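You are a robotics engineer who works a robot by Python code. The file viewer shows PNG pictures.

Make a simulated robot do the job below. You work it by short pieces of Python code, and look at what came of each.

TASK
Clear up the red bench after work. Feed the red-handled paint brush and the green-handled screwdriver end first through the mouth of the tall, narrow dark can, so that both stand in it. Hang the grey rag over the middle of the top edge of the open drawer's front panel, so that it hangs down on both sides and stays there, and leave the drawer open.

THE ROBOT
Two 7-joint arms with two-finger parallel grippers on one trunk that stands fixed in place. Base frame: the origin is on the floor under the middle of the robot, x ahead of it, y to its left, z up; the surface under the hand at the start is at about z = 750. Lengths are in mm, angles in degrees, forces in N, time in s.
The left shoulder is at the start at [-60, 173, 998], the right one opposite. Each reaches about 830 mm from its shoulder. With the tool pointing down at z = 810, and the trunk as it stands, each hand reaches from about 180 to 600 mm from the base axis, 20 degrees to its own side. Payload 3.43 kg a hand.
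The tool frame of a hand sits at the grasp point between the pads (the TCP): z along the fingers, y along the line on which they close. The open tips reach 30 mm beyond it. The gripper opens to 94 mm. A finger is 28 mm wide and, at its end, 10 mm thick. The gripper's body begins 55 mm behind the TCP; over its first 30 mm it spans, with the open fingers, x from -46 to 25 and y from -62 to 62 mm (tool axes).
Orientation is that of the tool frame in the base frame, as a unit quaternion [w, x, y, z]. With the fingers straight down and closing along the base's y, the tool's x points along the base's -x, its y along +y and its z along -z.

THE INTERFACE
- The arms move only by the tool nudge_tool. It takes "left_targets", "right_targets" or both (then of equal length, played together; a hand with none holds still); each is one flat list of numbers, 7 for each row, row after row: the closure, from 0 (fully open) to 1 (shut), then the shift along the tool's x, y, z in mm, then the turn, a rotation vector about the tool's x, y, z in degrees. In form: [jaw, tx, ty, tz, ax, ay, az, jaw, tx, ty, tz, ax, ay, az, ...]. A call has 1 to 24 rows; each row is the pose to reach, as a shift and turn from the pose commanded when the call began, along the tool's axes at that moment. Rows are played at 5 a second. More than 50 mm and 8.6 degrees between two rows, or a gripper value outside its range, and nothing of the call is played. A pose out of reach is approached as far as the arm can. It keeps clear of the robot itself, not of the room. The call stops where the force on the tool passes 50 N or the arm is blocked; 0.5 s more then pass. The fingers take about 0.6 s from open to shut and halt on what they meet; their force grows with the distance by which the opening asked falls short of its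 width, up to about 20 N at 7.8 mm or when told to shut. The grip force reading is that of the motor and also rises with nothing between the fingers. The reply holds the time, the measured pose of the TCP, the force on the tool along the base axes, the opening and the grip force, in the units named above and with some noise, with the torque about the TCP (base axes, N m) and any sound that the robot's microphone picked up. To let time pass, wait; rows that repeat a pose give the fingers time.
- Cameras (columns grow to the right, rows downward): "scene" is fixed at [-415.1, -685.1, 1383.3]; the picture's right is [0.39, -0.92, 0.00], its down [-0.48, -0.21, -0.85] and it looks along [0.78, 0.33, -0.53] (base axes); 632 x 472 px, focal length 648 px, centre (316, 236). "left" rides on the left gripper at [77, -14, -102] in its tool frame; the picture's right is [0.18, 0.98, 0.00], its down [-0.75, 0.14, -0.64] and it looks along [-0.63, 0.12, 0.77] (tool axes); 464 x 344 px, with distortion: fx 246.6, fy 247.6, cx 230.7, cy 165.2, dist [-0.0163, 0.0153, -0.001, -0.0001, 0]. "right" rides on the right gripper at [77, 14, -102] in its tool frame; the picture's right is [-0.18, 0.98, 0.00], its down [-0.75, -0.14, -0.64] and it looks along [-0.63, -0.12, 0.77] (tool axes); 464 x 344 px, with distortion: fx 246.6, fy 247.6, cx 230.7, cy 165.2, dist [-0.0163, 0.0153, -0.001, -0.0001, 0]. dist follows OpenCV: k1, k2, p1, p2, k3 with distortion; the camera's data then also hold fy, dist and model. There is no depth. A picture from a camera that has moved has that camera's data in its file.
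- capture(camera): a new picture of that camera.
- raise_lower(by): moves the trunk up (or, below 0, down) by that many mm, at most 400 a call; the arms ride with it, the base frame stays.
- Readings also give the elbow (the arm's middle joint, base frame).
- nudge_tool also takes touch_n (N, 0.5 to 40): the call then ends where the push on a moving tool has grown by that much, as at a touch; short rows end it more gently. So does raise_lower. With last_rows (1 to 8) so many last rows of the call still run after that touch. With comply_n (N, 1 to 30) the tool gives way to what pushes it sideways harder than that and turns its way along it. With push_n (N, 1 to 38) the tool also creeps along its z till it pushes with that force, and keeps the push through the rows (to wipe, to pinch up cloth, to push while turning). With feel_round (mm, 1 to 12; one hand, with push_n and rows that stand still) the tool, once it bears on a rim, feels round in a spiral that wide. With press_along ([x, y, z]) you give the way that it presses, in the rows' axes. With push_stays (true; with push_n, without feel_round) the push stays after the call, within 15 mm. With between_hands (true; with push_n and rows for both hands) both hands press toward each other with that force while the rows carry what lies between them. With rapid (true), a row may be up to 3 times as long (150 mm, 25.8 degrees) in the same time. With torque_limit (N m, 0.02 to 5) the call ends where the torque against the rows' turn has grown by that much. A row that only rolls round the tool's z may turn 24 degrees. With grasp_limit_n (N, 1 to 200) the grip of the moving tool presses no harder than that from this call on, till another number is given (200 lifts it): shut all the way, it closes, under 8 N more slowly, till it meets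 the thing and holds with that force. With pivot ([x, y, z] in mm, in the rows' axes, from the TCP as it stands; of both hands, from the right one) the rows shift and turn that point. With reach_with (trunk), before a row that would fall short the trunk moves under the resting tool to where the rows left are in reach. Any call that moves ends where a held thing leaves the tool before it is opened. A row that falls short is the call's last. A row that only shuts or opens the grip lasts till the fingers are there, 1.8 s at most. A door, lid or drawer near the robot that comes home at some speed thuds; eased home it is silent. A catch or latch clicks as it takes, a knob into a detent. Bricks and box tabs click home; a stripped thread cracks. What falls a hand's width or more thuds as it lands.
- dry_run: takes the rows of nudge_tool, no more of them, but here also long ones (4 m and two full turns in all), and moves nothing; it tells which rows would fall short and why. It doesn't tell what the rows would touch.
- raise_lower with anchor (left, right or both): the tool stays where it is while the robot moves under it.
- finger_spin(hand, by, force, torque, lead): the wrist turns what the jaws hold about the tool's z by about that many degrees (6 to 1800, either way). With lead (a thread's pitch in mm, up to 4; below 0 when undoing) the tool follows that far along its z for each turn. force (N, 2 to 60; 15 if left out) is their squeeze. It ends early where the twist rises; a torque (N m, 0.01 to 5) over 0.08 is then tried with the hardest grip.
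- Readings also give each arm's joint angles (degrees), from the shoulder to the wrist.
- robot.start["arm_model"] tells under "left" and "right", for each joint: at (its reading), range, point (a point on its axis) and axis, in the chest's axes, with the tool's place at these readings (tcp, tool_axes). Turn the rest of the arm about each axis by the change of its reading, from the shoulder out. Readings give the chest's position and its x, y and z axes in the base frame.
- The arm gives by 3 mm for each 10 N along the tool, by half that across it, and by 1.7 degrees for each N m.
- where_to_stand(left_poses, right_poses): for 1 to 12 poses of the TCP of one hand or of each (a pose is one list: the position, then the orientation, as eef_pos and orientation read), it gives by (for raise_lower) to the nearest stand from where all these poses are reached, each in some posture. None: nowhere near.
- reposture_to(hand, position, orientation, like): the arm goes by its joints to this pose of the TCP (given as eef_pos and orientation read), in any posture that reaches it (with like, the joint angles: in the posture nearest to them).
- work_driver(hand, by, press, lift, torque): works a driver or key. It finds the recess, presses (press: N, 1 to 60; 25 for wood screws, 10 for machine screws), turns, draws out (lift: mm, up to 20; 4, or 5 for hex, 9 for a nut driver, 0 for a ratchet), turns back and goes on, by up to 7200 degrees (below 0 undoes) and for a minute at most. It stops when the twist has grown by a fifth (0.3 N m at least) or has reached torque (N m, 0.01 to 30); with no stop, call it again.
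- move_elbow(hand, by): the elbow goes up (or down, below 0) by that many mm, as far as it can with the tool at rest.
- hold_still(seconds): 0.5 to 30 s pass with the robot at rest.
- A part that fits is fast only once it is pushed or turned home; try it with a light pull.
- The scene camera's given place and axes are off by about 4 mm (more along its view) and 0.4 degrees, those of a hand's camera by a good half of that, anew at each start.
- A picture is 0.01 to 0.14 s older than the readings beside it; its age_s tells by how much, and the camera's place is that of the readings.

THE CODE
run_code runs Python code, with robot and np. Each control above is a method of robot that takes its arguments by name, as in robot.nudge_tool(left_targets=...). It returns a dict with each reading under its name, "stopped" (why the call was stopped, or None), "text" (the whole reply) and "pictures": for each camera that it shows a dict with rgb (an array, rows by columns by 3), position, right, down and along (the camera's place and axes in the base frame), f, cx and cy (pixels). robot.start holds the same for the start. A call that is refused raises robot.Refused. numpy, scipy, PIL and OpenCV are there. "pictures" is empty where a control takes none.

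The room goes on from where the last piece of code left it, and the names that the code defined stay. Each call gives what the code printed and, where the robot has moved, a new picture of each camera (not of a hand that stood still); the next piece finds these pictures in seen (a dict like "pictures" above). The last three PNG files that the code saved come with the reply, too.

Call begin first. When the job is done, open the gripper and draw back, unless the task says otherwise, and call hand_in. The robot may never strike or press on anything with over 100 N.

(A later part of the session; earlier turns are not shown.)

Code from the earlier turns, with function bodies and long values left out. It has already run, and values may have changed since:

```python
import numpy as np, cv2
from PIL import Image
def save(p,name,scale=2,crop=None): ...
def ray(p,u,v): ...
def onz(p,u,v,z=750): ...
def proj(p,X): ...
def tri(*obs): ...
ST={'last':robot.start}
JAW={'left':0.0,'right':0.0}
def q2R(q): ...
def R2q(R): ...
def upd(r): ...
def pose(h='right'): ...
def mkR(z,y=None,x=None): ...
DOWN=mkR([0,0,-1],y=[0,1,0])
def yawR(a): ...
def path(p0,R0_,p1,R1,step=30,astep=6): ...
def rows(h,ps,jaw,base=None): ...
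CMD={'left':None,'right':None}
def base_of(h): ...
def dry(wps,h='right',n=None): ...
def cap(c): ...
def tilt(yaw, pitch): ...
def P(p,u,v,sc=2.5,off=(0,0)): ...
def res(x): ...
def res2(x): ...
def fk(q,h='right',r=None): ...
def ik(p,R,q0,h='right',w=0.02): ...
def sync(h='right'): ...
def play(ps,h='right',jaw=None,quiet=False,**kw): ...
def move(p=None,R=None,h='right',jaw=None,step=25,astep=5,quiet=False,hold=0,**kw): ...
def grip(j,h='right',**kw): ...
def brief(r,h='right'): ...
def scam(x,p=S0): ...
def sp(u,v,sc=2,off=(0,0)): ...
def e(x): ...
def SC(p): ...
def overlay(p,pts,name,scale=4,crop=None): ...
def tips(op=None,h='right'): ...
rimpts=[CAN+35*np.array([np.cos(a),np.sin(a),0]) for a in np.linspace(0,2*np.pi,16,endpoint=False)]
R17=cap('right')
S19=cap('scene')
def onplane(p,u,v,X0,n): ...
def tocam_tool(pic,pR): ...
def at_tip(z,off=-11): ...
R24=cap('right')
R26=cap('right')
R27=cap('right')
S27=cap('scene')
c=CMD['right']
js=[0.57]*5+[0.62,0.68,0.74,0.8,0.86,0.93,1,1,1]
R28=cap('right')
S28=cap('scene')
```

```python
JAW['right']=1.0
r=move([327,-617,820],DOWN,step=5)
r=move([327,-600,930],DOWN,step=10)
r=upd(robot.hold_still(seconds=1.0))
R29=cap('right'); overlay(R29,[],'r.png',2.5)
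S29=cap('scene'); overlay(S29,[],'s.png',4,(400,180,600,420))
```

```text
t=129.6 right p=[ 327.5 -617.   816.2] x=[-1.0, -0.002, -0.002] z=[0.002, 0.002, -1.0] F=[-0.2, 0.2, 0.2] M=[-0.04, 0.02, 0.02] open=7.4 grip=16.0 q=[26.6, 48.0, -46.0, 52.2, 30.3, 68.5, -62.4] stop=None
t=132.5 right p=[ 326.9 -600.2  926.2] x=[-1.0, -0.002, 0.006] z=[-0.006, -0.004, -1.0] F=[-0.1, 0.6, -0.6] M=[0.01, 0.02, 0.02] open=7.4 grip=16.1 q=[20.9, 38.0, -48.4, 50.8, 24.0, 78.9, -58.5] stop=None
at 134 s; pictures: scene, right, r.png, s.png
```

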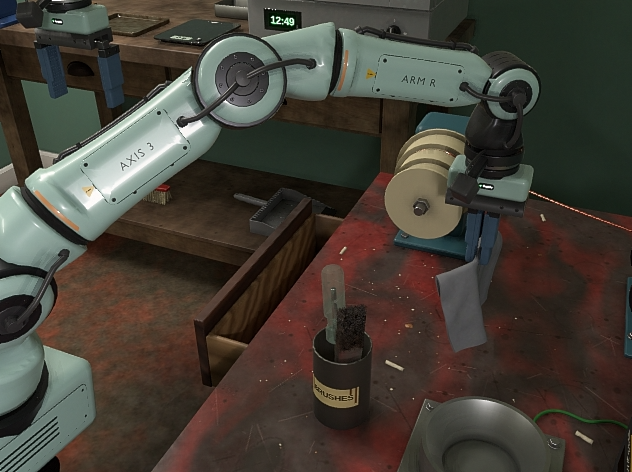

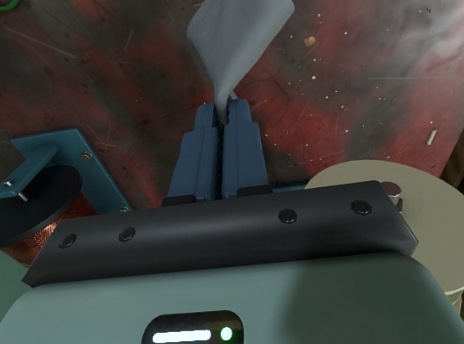

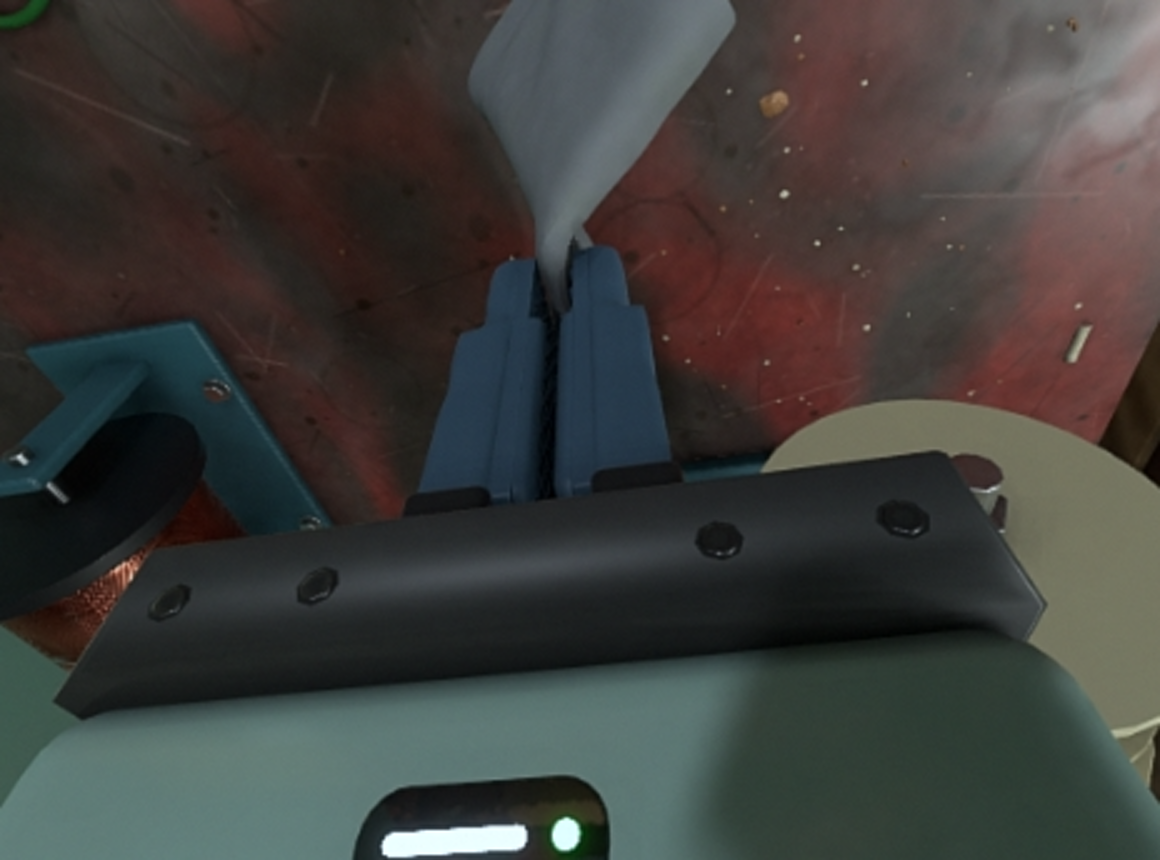

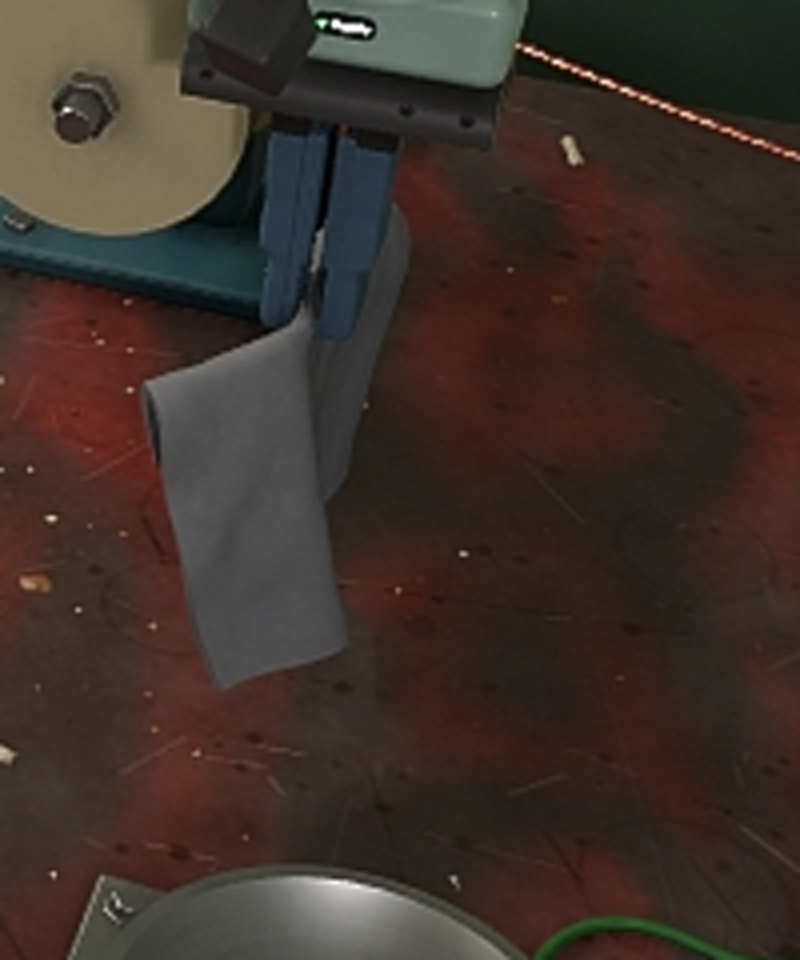

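```python
r=move([330,-400,935],DOWN,step=15,quiet=True)
r=move([350,-290,930],DOWN,step=15,quiet=True)
r=move([483,-235,900],DOWN,step=15,hold=3)
S30=cap('scene'); overlay(S30,[],'s.png',4,(190,100,390,340))
L30=cap('left'); overlay(L30,[],'l.png',2.5)
```

```text
t=143.7 right p=[ 482.4 -234.4  894.6] x=[-1.0, -0.0, -0.002] z=[0.002, -0.002, -1.0] F=[-0.2, -0.5, 0.1] M=[-0.01, -0.05, 0.03] open=7.4 grip=15.4 q=[-26.2, 45.6, -49.4, 67.6, 16.0, 66.5, -15.7] stop=None
at 144 s; pictures: scene, right, s.png, l.png
```

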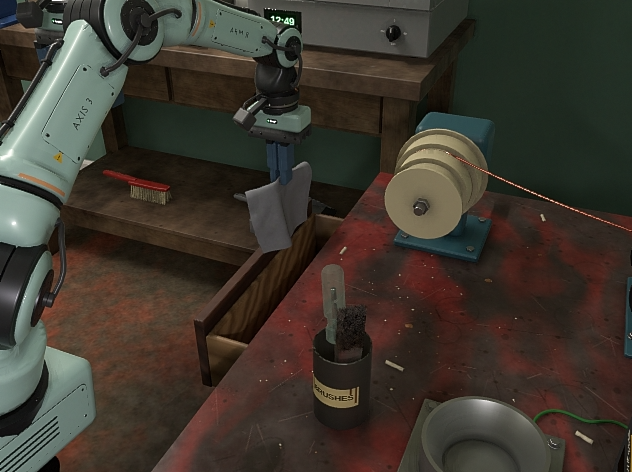

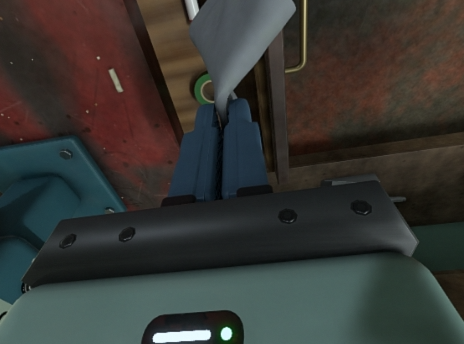

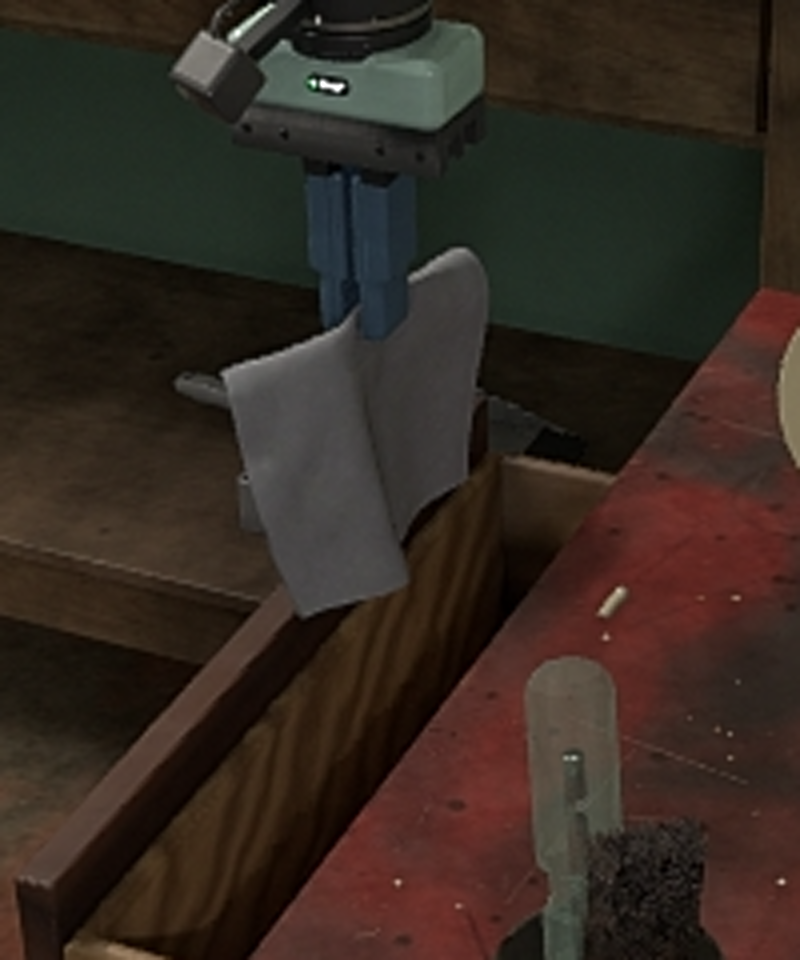

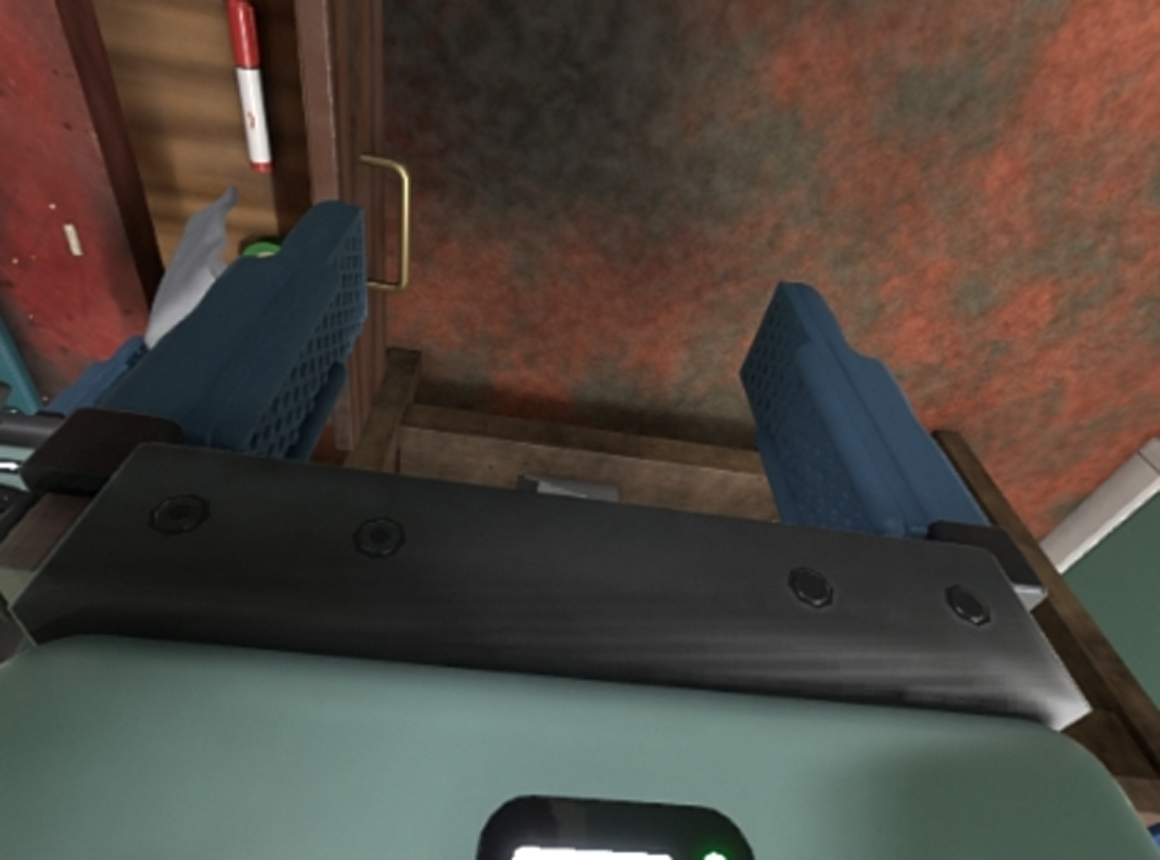

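```python
sync('right'); sync('left')
RL=tilt(-80,-30)
wp=[([380,60,1020],tilt(-45,-10)),([440,50,880],RL)]
dry(wp,h='left')
for w in wp: r=move(*w,h='left')
L31=cap('left'); overlay(L31,[[483,-178,704.5],[483,-196,704.5],[261,-178,704.5],[702,-178,704.5]],'l.png',2.5)
```

```text
every row is in reach
t=147.9 left p=[ 380.7   60.3 1021.4] x=[-0.697, 0.696, -0.172] z=[0.122, -0.122, -0.985] F=[-0.1, 0.0, 0.2] M=[0.02, 0.0, -0.01] open=94.1 grip=0.1 q=[-24.7, 16.5, 1.1, 92.5, -20.5, 63.7, -14.4] stop=None
t=150.3 left p=[442.   49.5 880.5] x=[-0.149, 0.854, -0.498] z=[0.088, -0.49, -0.867] F=[0.0, -0.6, 0.1] M=[0.02, 0.0, 0.0] open=94.1 grip=0.1 q=[3.2, 34.1, 16.2, 90.8, -1.9, 42.2, -74.2] stop=None
at 150 s; pictures: scene, left, l.png
```

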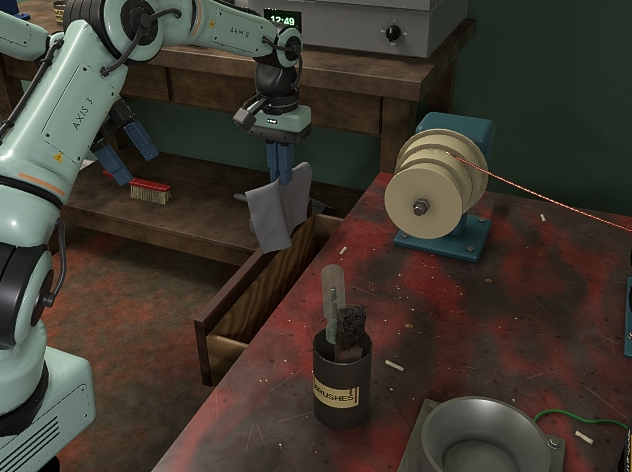

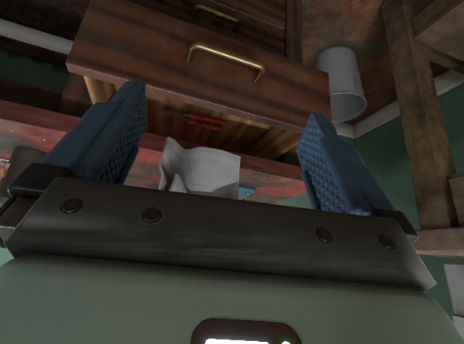

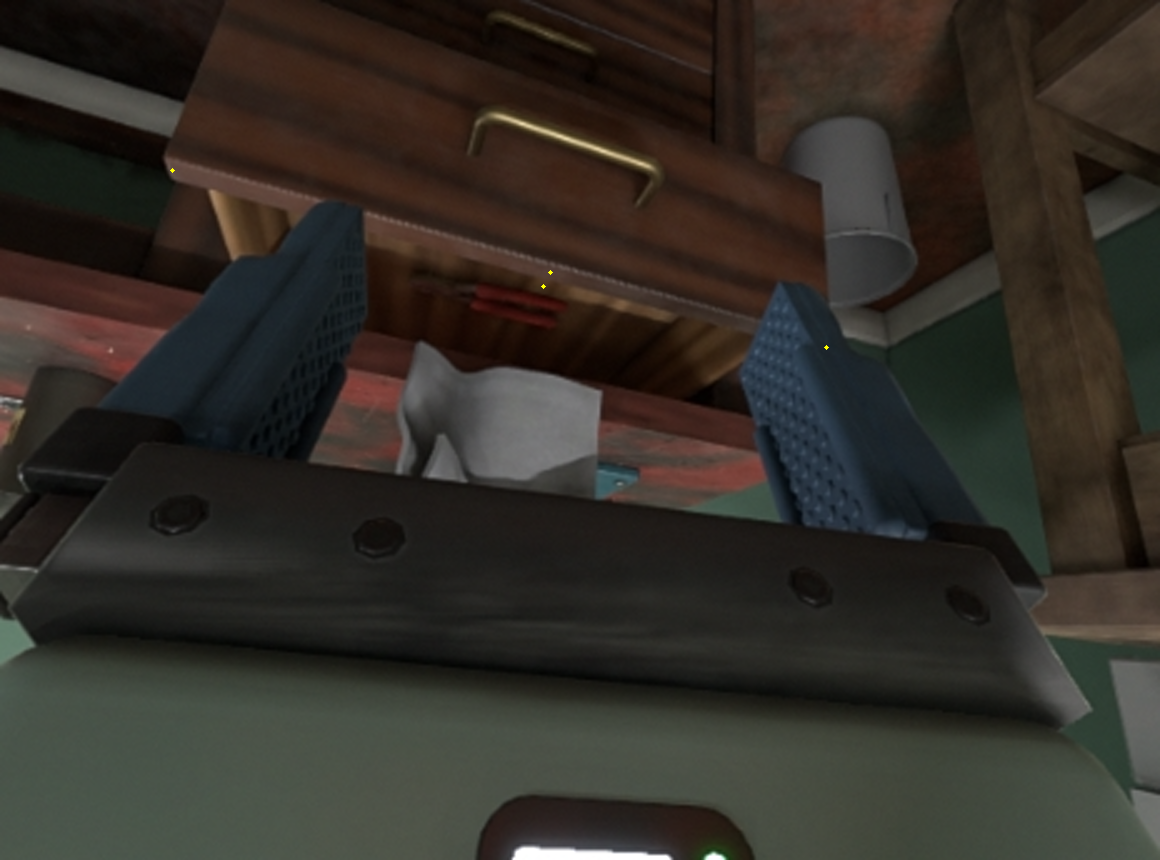

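```python
p,_=pose()
for a,b in [((303,617),(420,342)),((467,483),(601,392)),((408,582),(462,374))]:
    X,e_=tri(P(SC(S30),*a,4,(190,100)),P(L31,*b)); print(X,X-p,e_)
def showL(pic,name='l.png',sc=3.5,crop=(70,0,390,215)):
    im=np.asarray(pic['rgb']).astype(float)[crop[1]:crop[3],crop[0]:crop[2]]
    im=(255*(im/255)**0.75).astype(np.uint8)[::-1,::-1]
    Image.fromarray(cv2.resize(im,None,fx=sc,fy=sc,interpolation=cv2.INTER_CUBIC)).save(name)
r=move([483,-245,895],DOWN,step=10,quiet=True)
r=move([483,-245,790],DOWN,step=8,hold=2,touch_n=4)
S32=cap('scene'); overlay(S32,[],'s.png',4,(190,130,390,370))
L32=cap('left'); showL(L32)
```

```text
[ 413.  -234.4  750.2] [ -69.3    0.2 -144.5] [2.4, 2.4]
[ 551.5 -253.1  747.5] [  69.2  -18.5 -147.2] [0.3, 0.3]
[ 448.4 -268.   753.9] [ -33.9  -33.4 -140.8] [3.8, 3.8]
t=155.8 right p=[ 482.4 -243.8  790.6] x=[-1.0, 0.0, -0.002] z=[0.002, 0.0, -1.0] F=[0.2, -0.6, -0.5] M=[-0.01, -0.02, 0.0] open=7.4 grip=15.5 q=[-19.6, 53.8, -45.8, 70.3, 20.7, 55.0, -19.7] stop=None
at 156 s; pictures: scene, right, s.png, l.png
```

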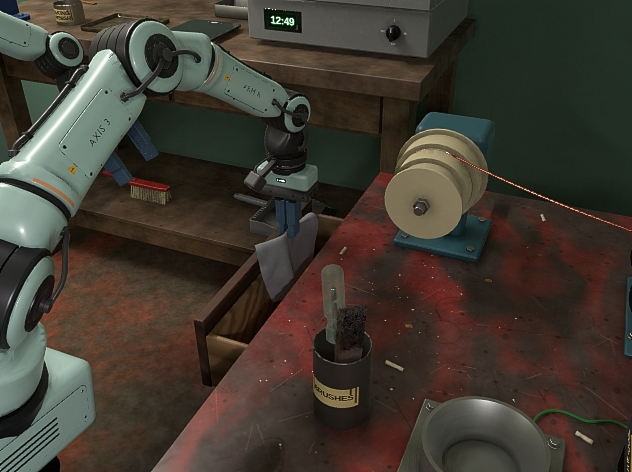

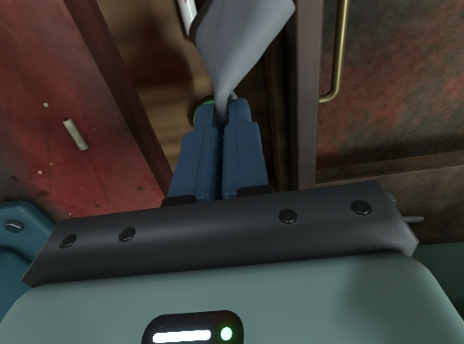

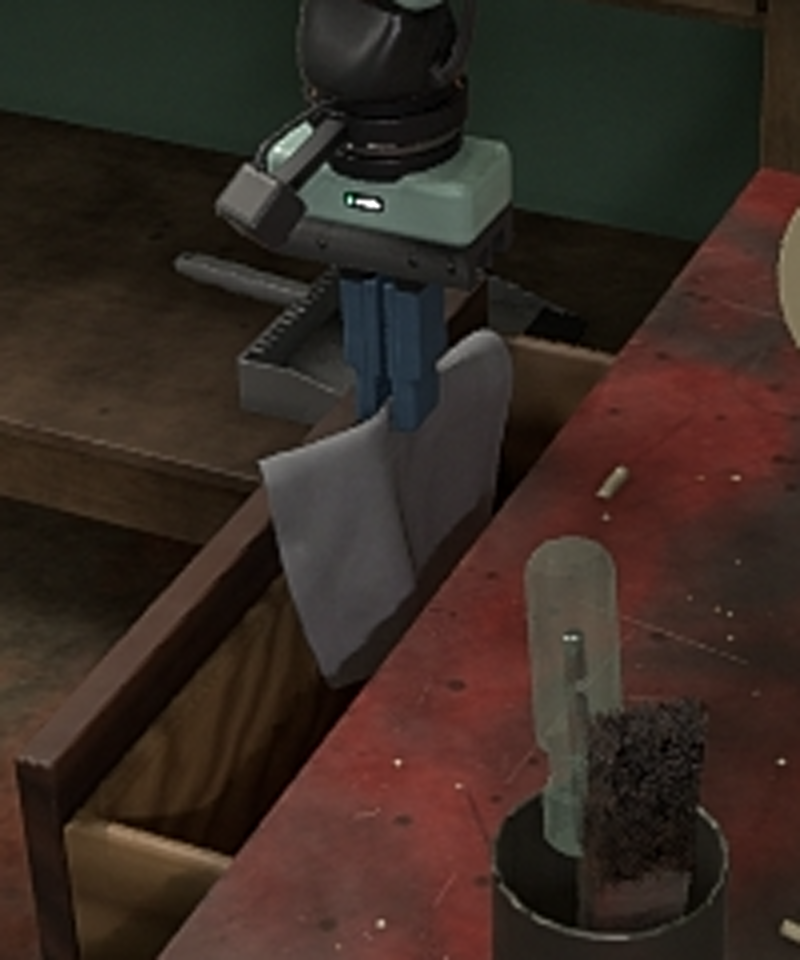

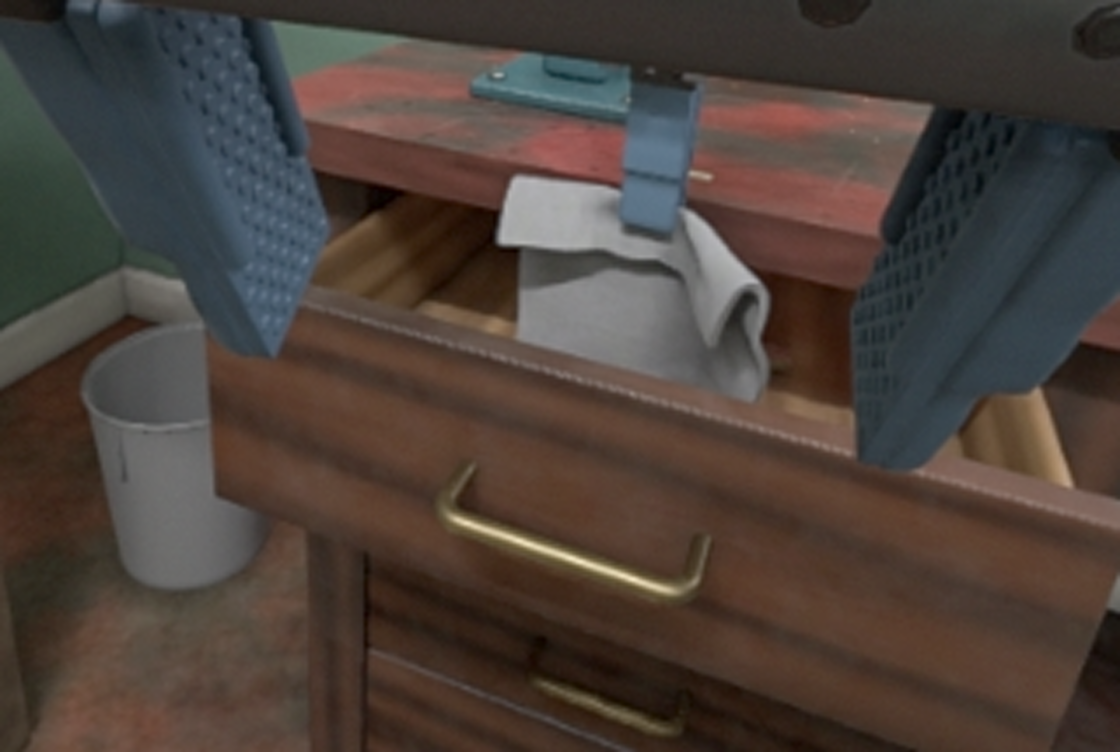

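```python
def tipto(y,z,x=483,R=DOWN,**kw): return move(np.array([x,y,z])-R.apply([0,0,30]),R,**kw)
for y,z in [(-218,746),(-198,748),(-178,742)]:
    r=tipto(y,z,step=4,touch_n=4,quiet=True)
brief(r)
S33=cap('scene'); overlay(S33,[],'s.png',5,(200,160,360,340))
L33=cap('left'); showL(L33)
```

```text
t=161.2 right p=[ 482.8 -176.6  773.2] x=[-1.0, -0.0, -0.002] z=[0.002, -0.002, -1.0] F=[-0.2, 0.7, -0.3] M=[0.02, -0.02, 0.02] open=7.4 grip=16.1 q=[-25.4, 57.2, -44.7, 72.1, 20.8, 52.2, -13.0] stop=None
at 161 s; pictures: scene, right, s.png, l.png
```

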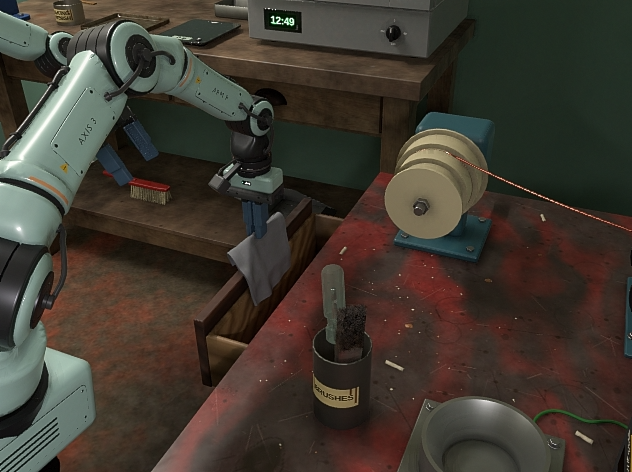

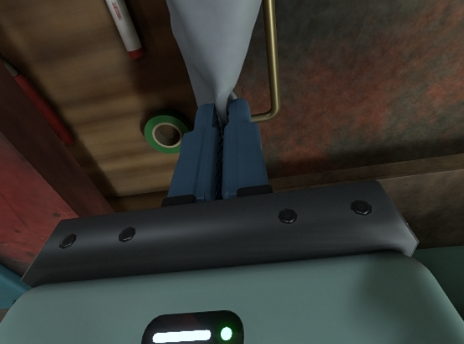

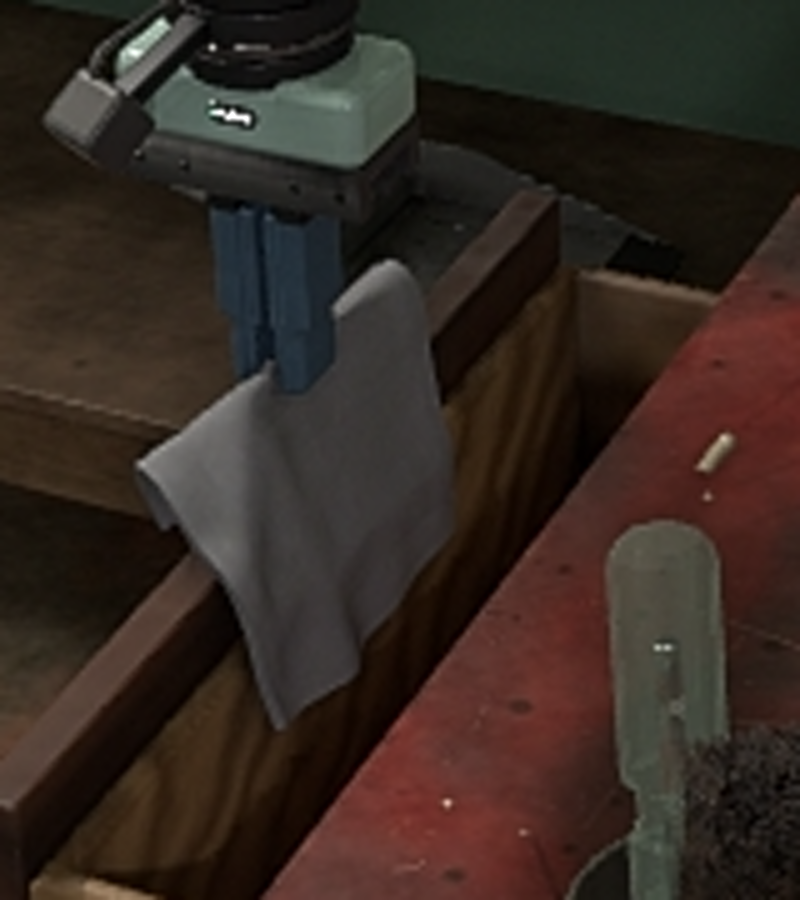

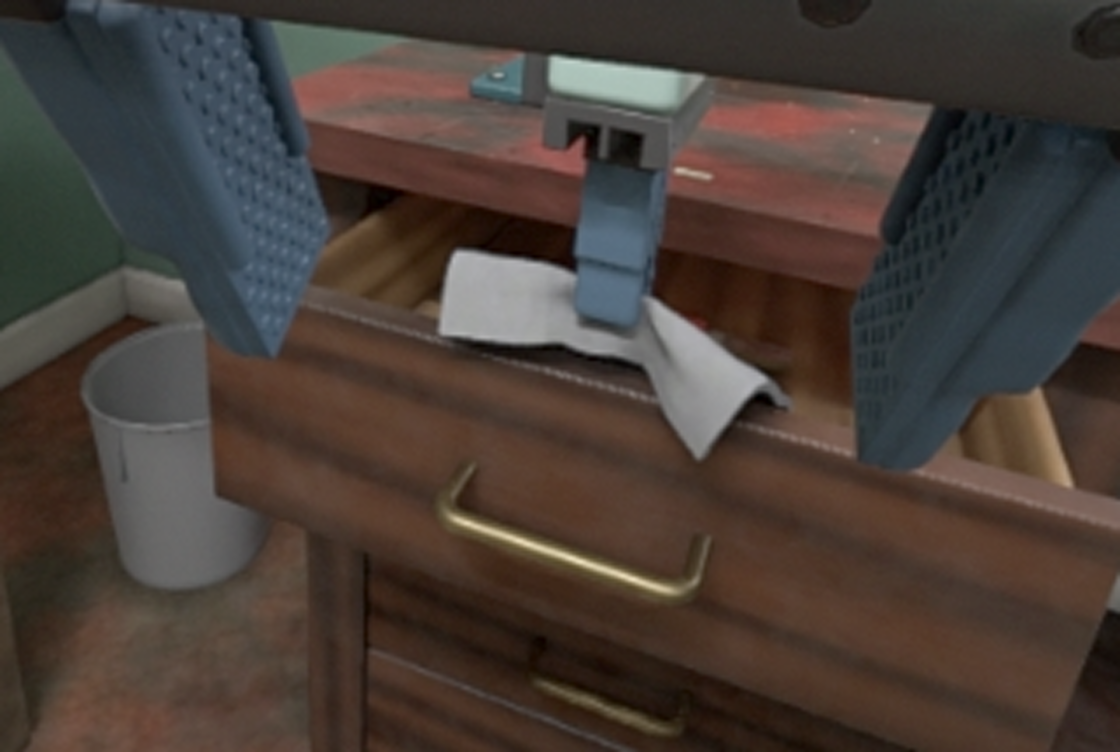

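```python
for y,z in [(-163,730),(-153,714)]:
    r=tipto(y,z,step=3,touch_n=4,quiet=True)
brief(r)
S34=cap('scene'); overlay(S34,[],'s.png',5,(200,160,360,340))
L34=cap('left'); showL(L34)
```

```text
t=165.2 right p=[ 482.9 -153.6  745.3] x=[-1.0, -0.0, -0.002] z=[0.002, -0.002, -1.0] F=[0.2, 0.0, 0.1] M=[0.04, -0.02, 0.04] open=7.4 grip=15.9 q=[-25.9, 60.9, -43.2, 71.4, 21.6, 49.7, -10.7] stop=None
at 165 s; pictures: scene, right, s.png, l.png
```

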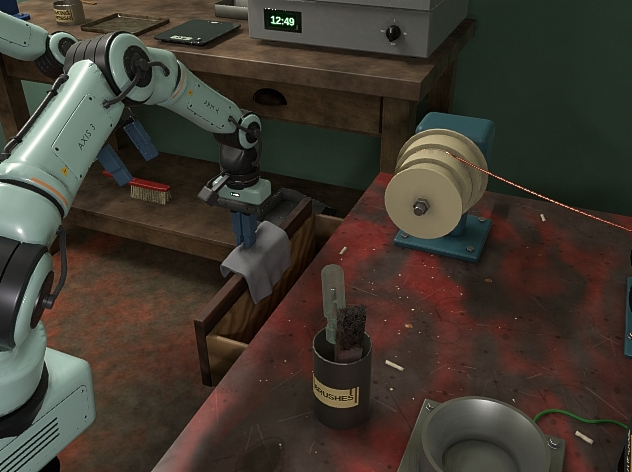

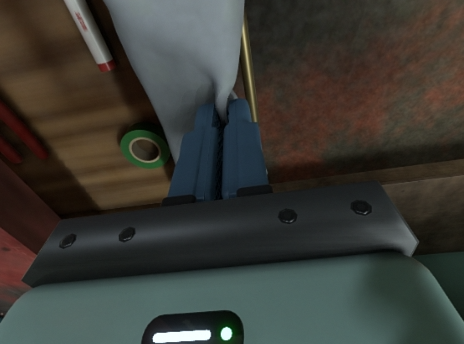

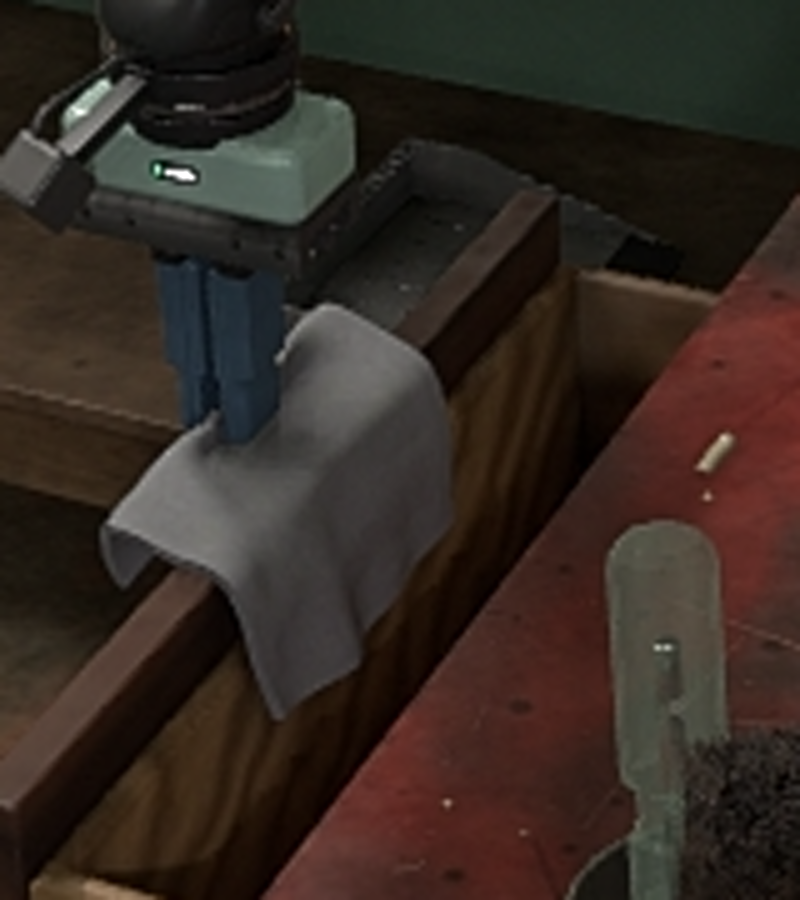

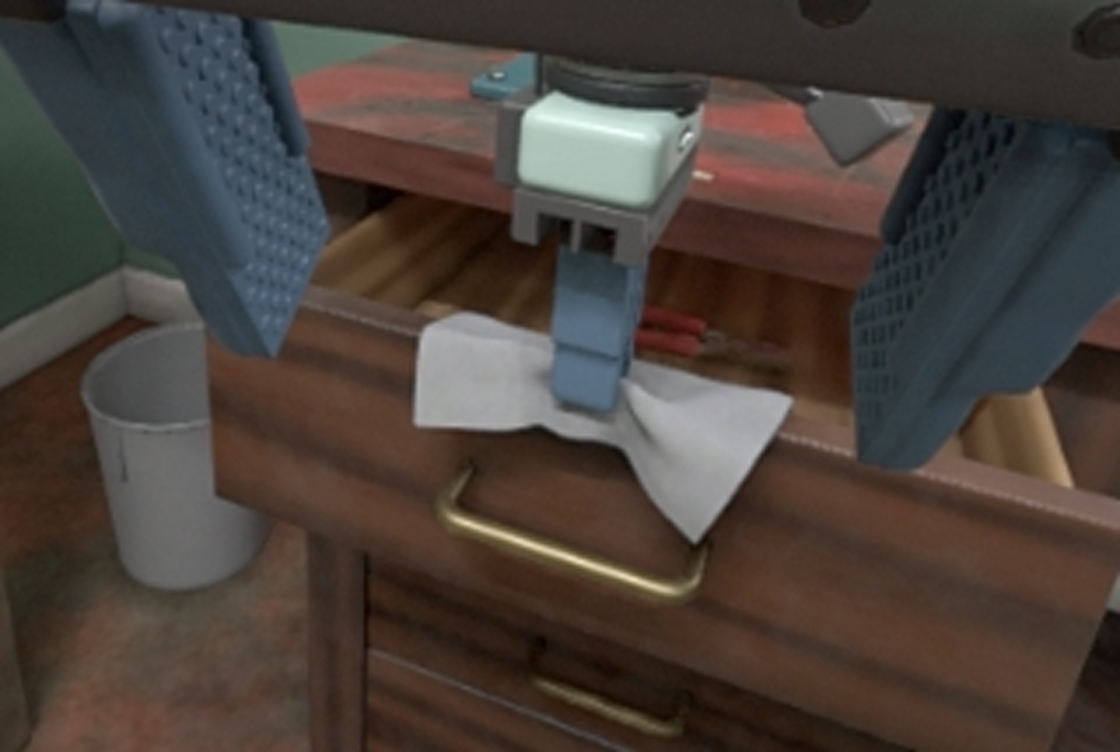

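```python
for a in [(279,718),(360,664),(452,533)]:
    print([onplane(*P(SC(S34),*a,5,(200,160)),np.array([0,y,0]),np.array([0,1,0])) for y in(-200,-210)])
for a in [(222,580),(432,362)]: print('corner',onplane(*P(SC(S34),*a,5,(200,160)),np.array([0,-198,0]),np.array([0,1,0])))
print('panel',onplane(*P(SC(S34),17,806,5,(200,160)),np.array([0,-196,0]),np.array([0,1,0])),onplane(*P(SC(S34),557,197,5,(200,160)),np.array([0,-196,0]),np.array([0,1,0])))
```

```text
[array([ 430. , -200. ,  620.3]), array([ 412.5, -210. ,  636.2])]
[array([ 497.2, -200. ,  598.3]), array([ 478.3, -210. ,  614.7])]
[array([ 584.5, -200. ,  605.2]), array([ 563.8, -210. ,  621.4])]
corner [ 399.3 -198.   704.8]
corner [ 574.6 -198.   694.8]
panel [ 263.3 -196.   705. ] [ 705.8 -196.   702.1]
at 165 s; pictures: none, as the robot has not moved
```

```python
r=tipto(-146,708,step=2,touch_n=4,quiet=True)
c=CMD['right']
r=play([c]*8,jaw=[0.95,0.88,0.84,0.8,0.76,0.72,0.68,0.68])
r=upd(robot.hold_still(seconds=1.5))
S35=cap('scene'); overlay(S35,[],'s.png',5,(200,160,360,340))
L35=cap('left'); showL(L35)
```

```text
t=168.4 right p=[ 483.4 -146.6  738. ] x=[-1.0, 0.0, -0.0] z=[0.0, -0.002, -1.0] F=[-0.1, 0.7, 0.5] M=[-0.01, -0.05, 0.02] open=30.8 grip=0.1 q=[-26.1, 61.9, -42.9, 70.8, 21.6, 49.6, -10.0] stop=None
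at 170 s; pictures: scene, right, s.png, l.png
```

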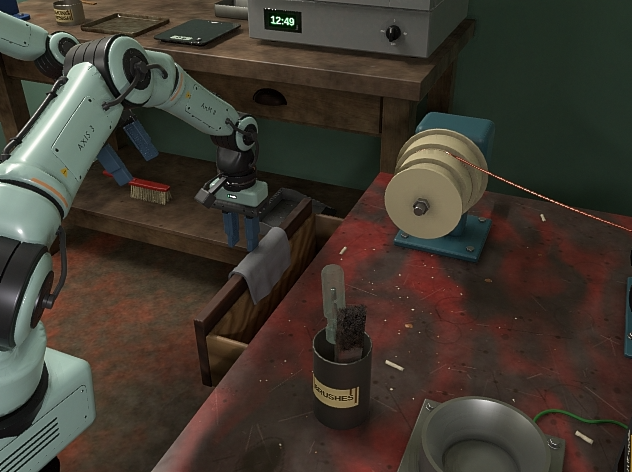

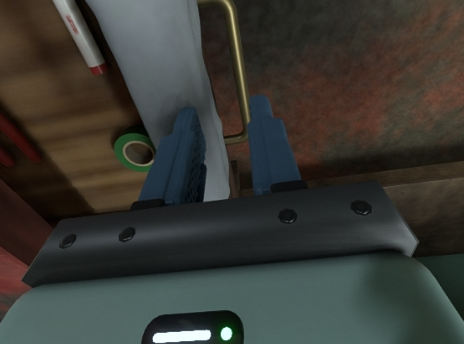

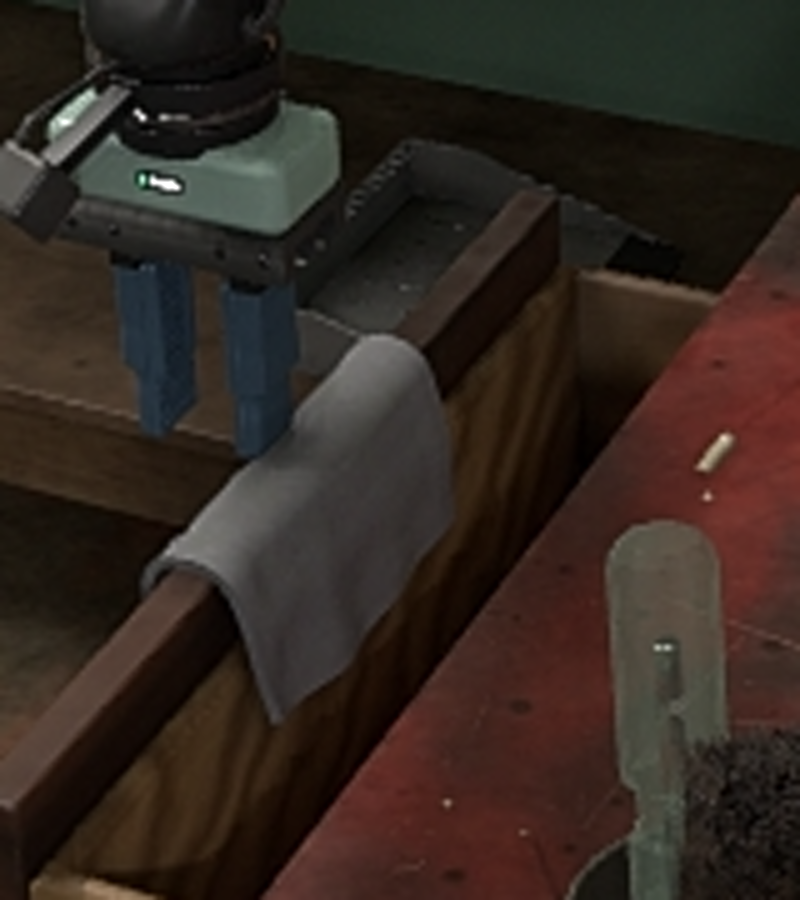

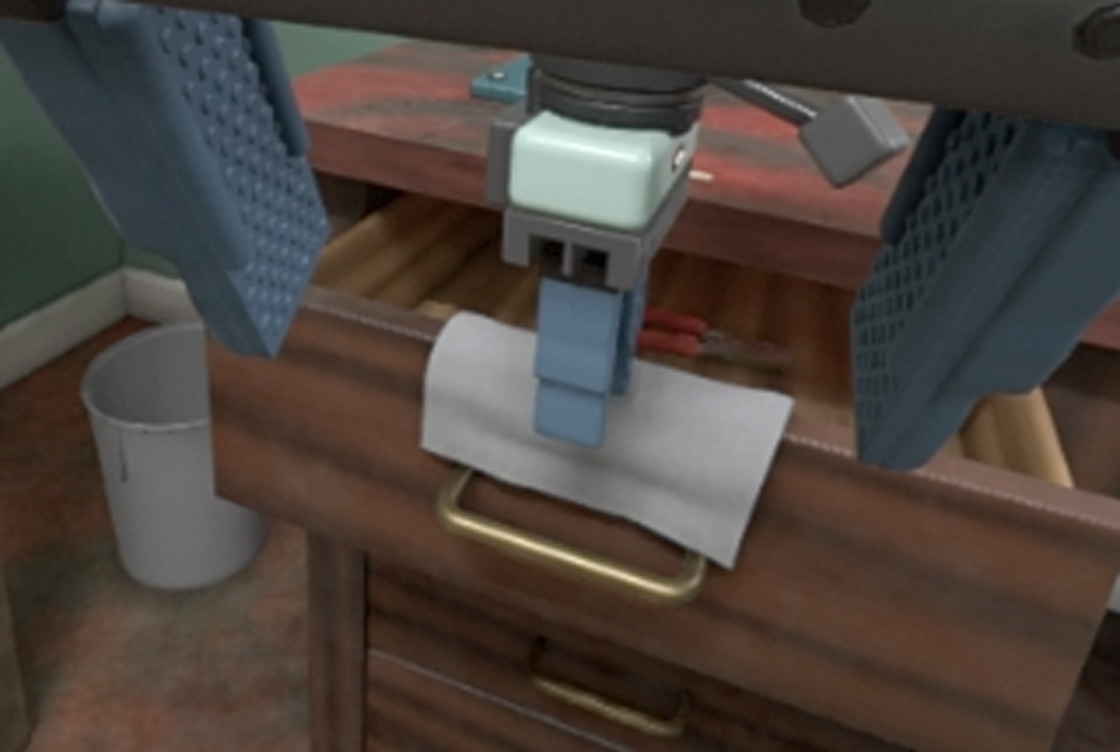

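```python
r=move([483,-138,760],DOWN,step=4,quiet=True)
r=move([470,-150,860],DOWN,step=15,quiet=True)
r=move([420,-300,930],tilt(0,5),jaw=0.0,step=20)
r=upd(robot.hold_still(seconds=5))
S36=cap('scene'); overlay(S36,[],'s.png',5,(200,160,360,340))
L36=cap('left'); showL(L36)
R36=cap('right'); overlay(R36,[],'r.png',2.5)
```

```text
t=175.7 right p=[ 421.5 -299.4  931. ] x=[-0.996, 0.002, 0.09] z=[-0.09, 0.0, -0.996] F=[0.2, 0.1, -0.5] M=[-0.01, 0.02, 0.02] open=93.6 grip=0.1 q=[-26.8, 36.0, -54.3, 75.7, 11.4, 71.2, -22.2] stop=None
at 181 s; pictures: scene, right, s.png, l.png, r.png
```

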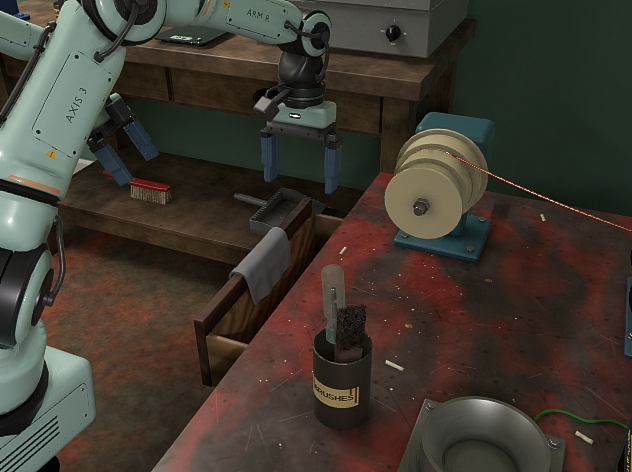

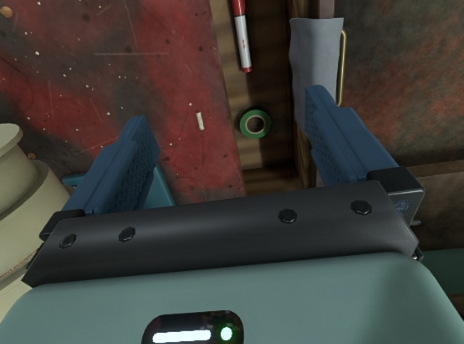

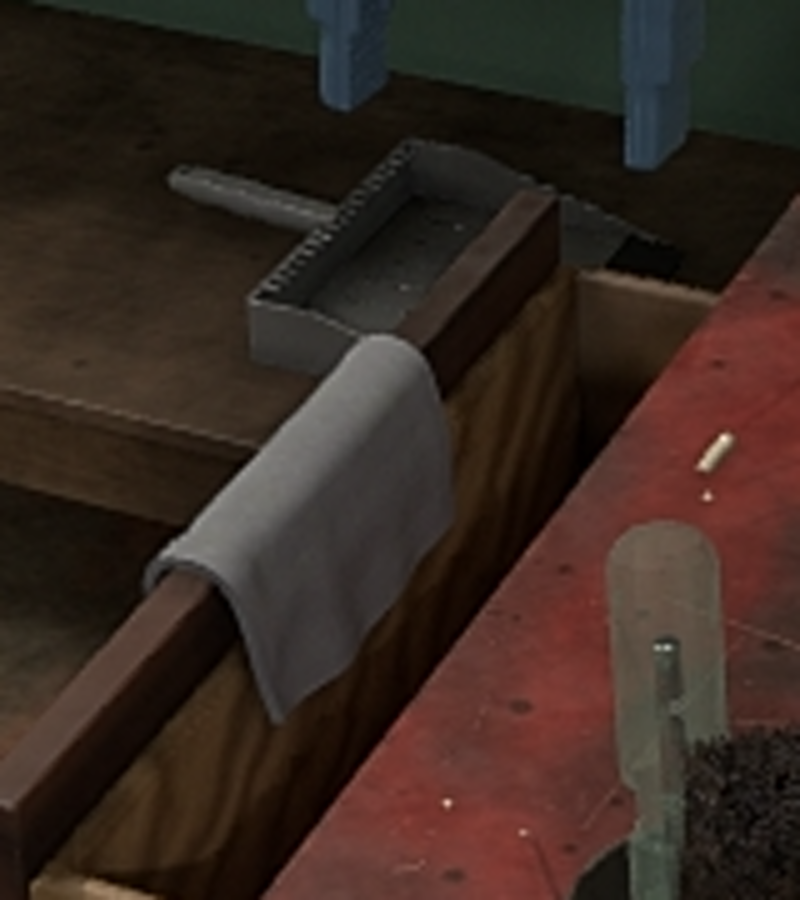

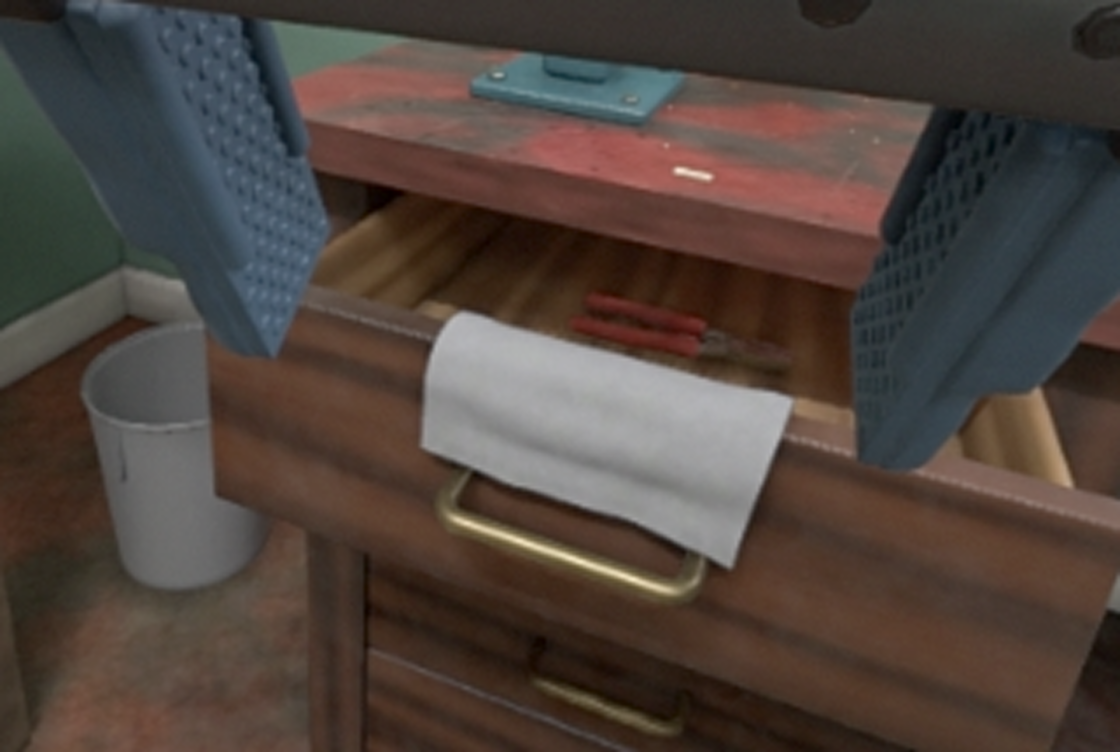

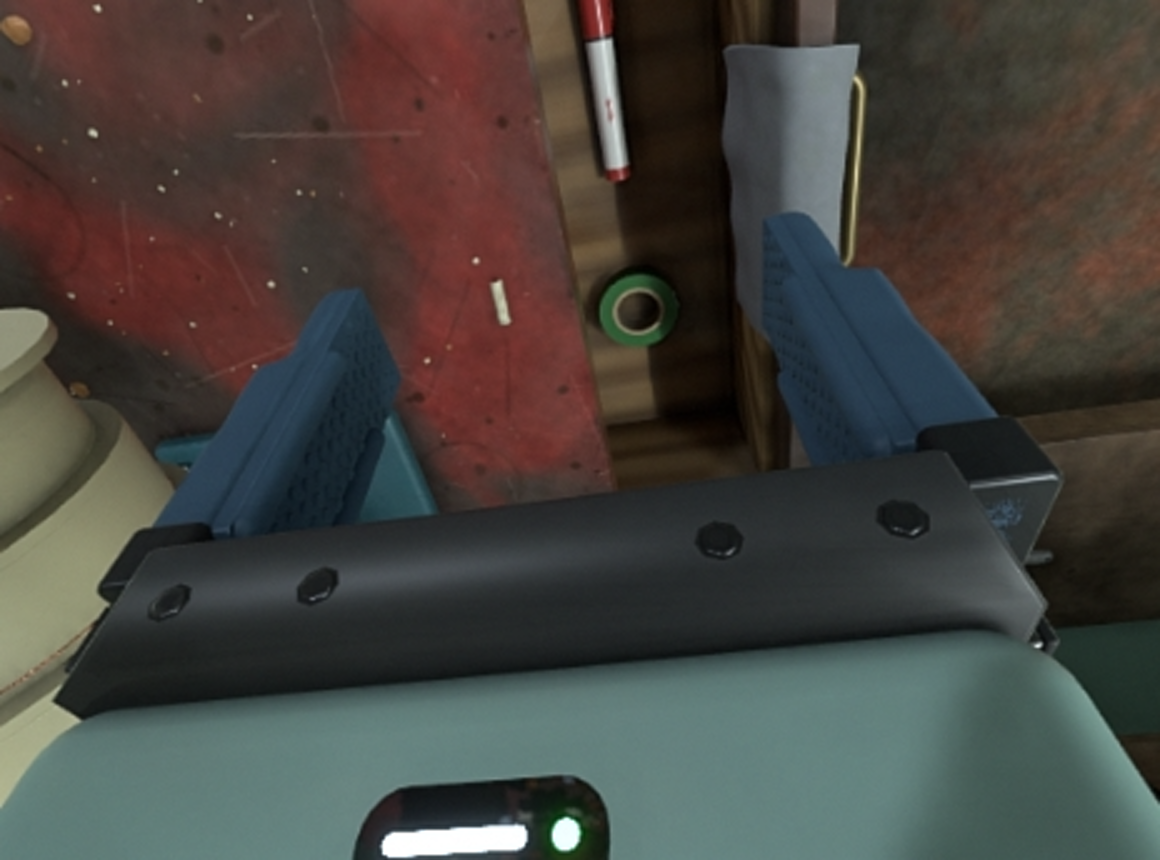

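```python
def LP(u,v): return (L36,389-((u+.5)/3.5-.5),214-((v+.5)/3.5-.5))
for a in [(421,446),(732,568)]: print('outer hem',[onplane(*LP(*a),np.array([0,y,0]),np.array([0,1,0])) for y in(-172,-162)])
print('inner near',tri(P(SC(S36),277,722,5,(200,160)),P(R36,725,47)))
for a in [(462,312),(793,399)]: print('top ends',onz(*LP(*a),z=709))
r=move([260,-400,1060],tilt(10,22),step=20,quiet=True)
r=move([215,-450,1080],tilt(10,22),step=20,quiet=True)
R37=cap('right'); overlay(R37,rimpts,'r.png',5,(130,0,330,170))
r=upd(robot.hold_still(seconds=20))
L37=cap('left'); showL(L37); S37=cap('scene'); overlay(S37,[],'s.png',3,(180,180,440,450))
a=cv2.GaussianBlur(L36['rgb'].astype(np.float32),(0,0),1)[40:130,160:275];b=cv2.GaussianBlur(L37['rgb'].astype(np.float32),(0,0),1)[40:130,160:275]
print('shift px',cv2.phaseCorrelate(a.mean(2),b.mean(2)))
```

```text
outer hem [array([ 567.6, -172. ,  636.5]), array([ 562.7, -162. ,  645.3])]
outer hem [array([ 403.6, -172. ,  623. ]), array([ 403.7, -162. ,  632.2])]
inner near (array([ 395.2, -217.9,  649.5]), [0.9, 0.9])
top ends [ 557.  -190.5  709. ]
top ends [ 392.7 -190.9  709. ]
shift px ((-0.009395541151292264, -0.03233160401921964), 0.9961446135132401)
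at 205 s; pictures: scene, right, r.png, l.png, s.png
```

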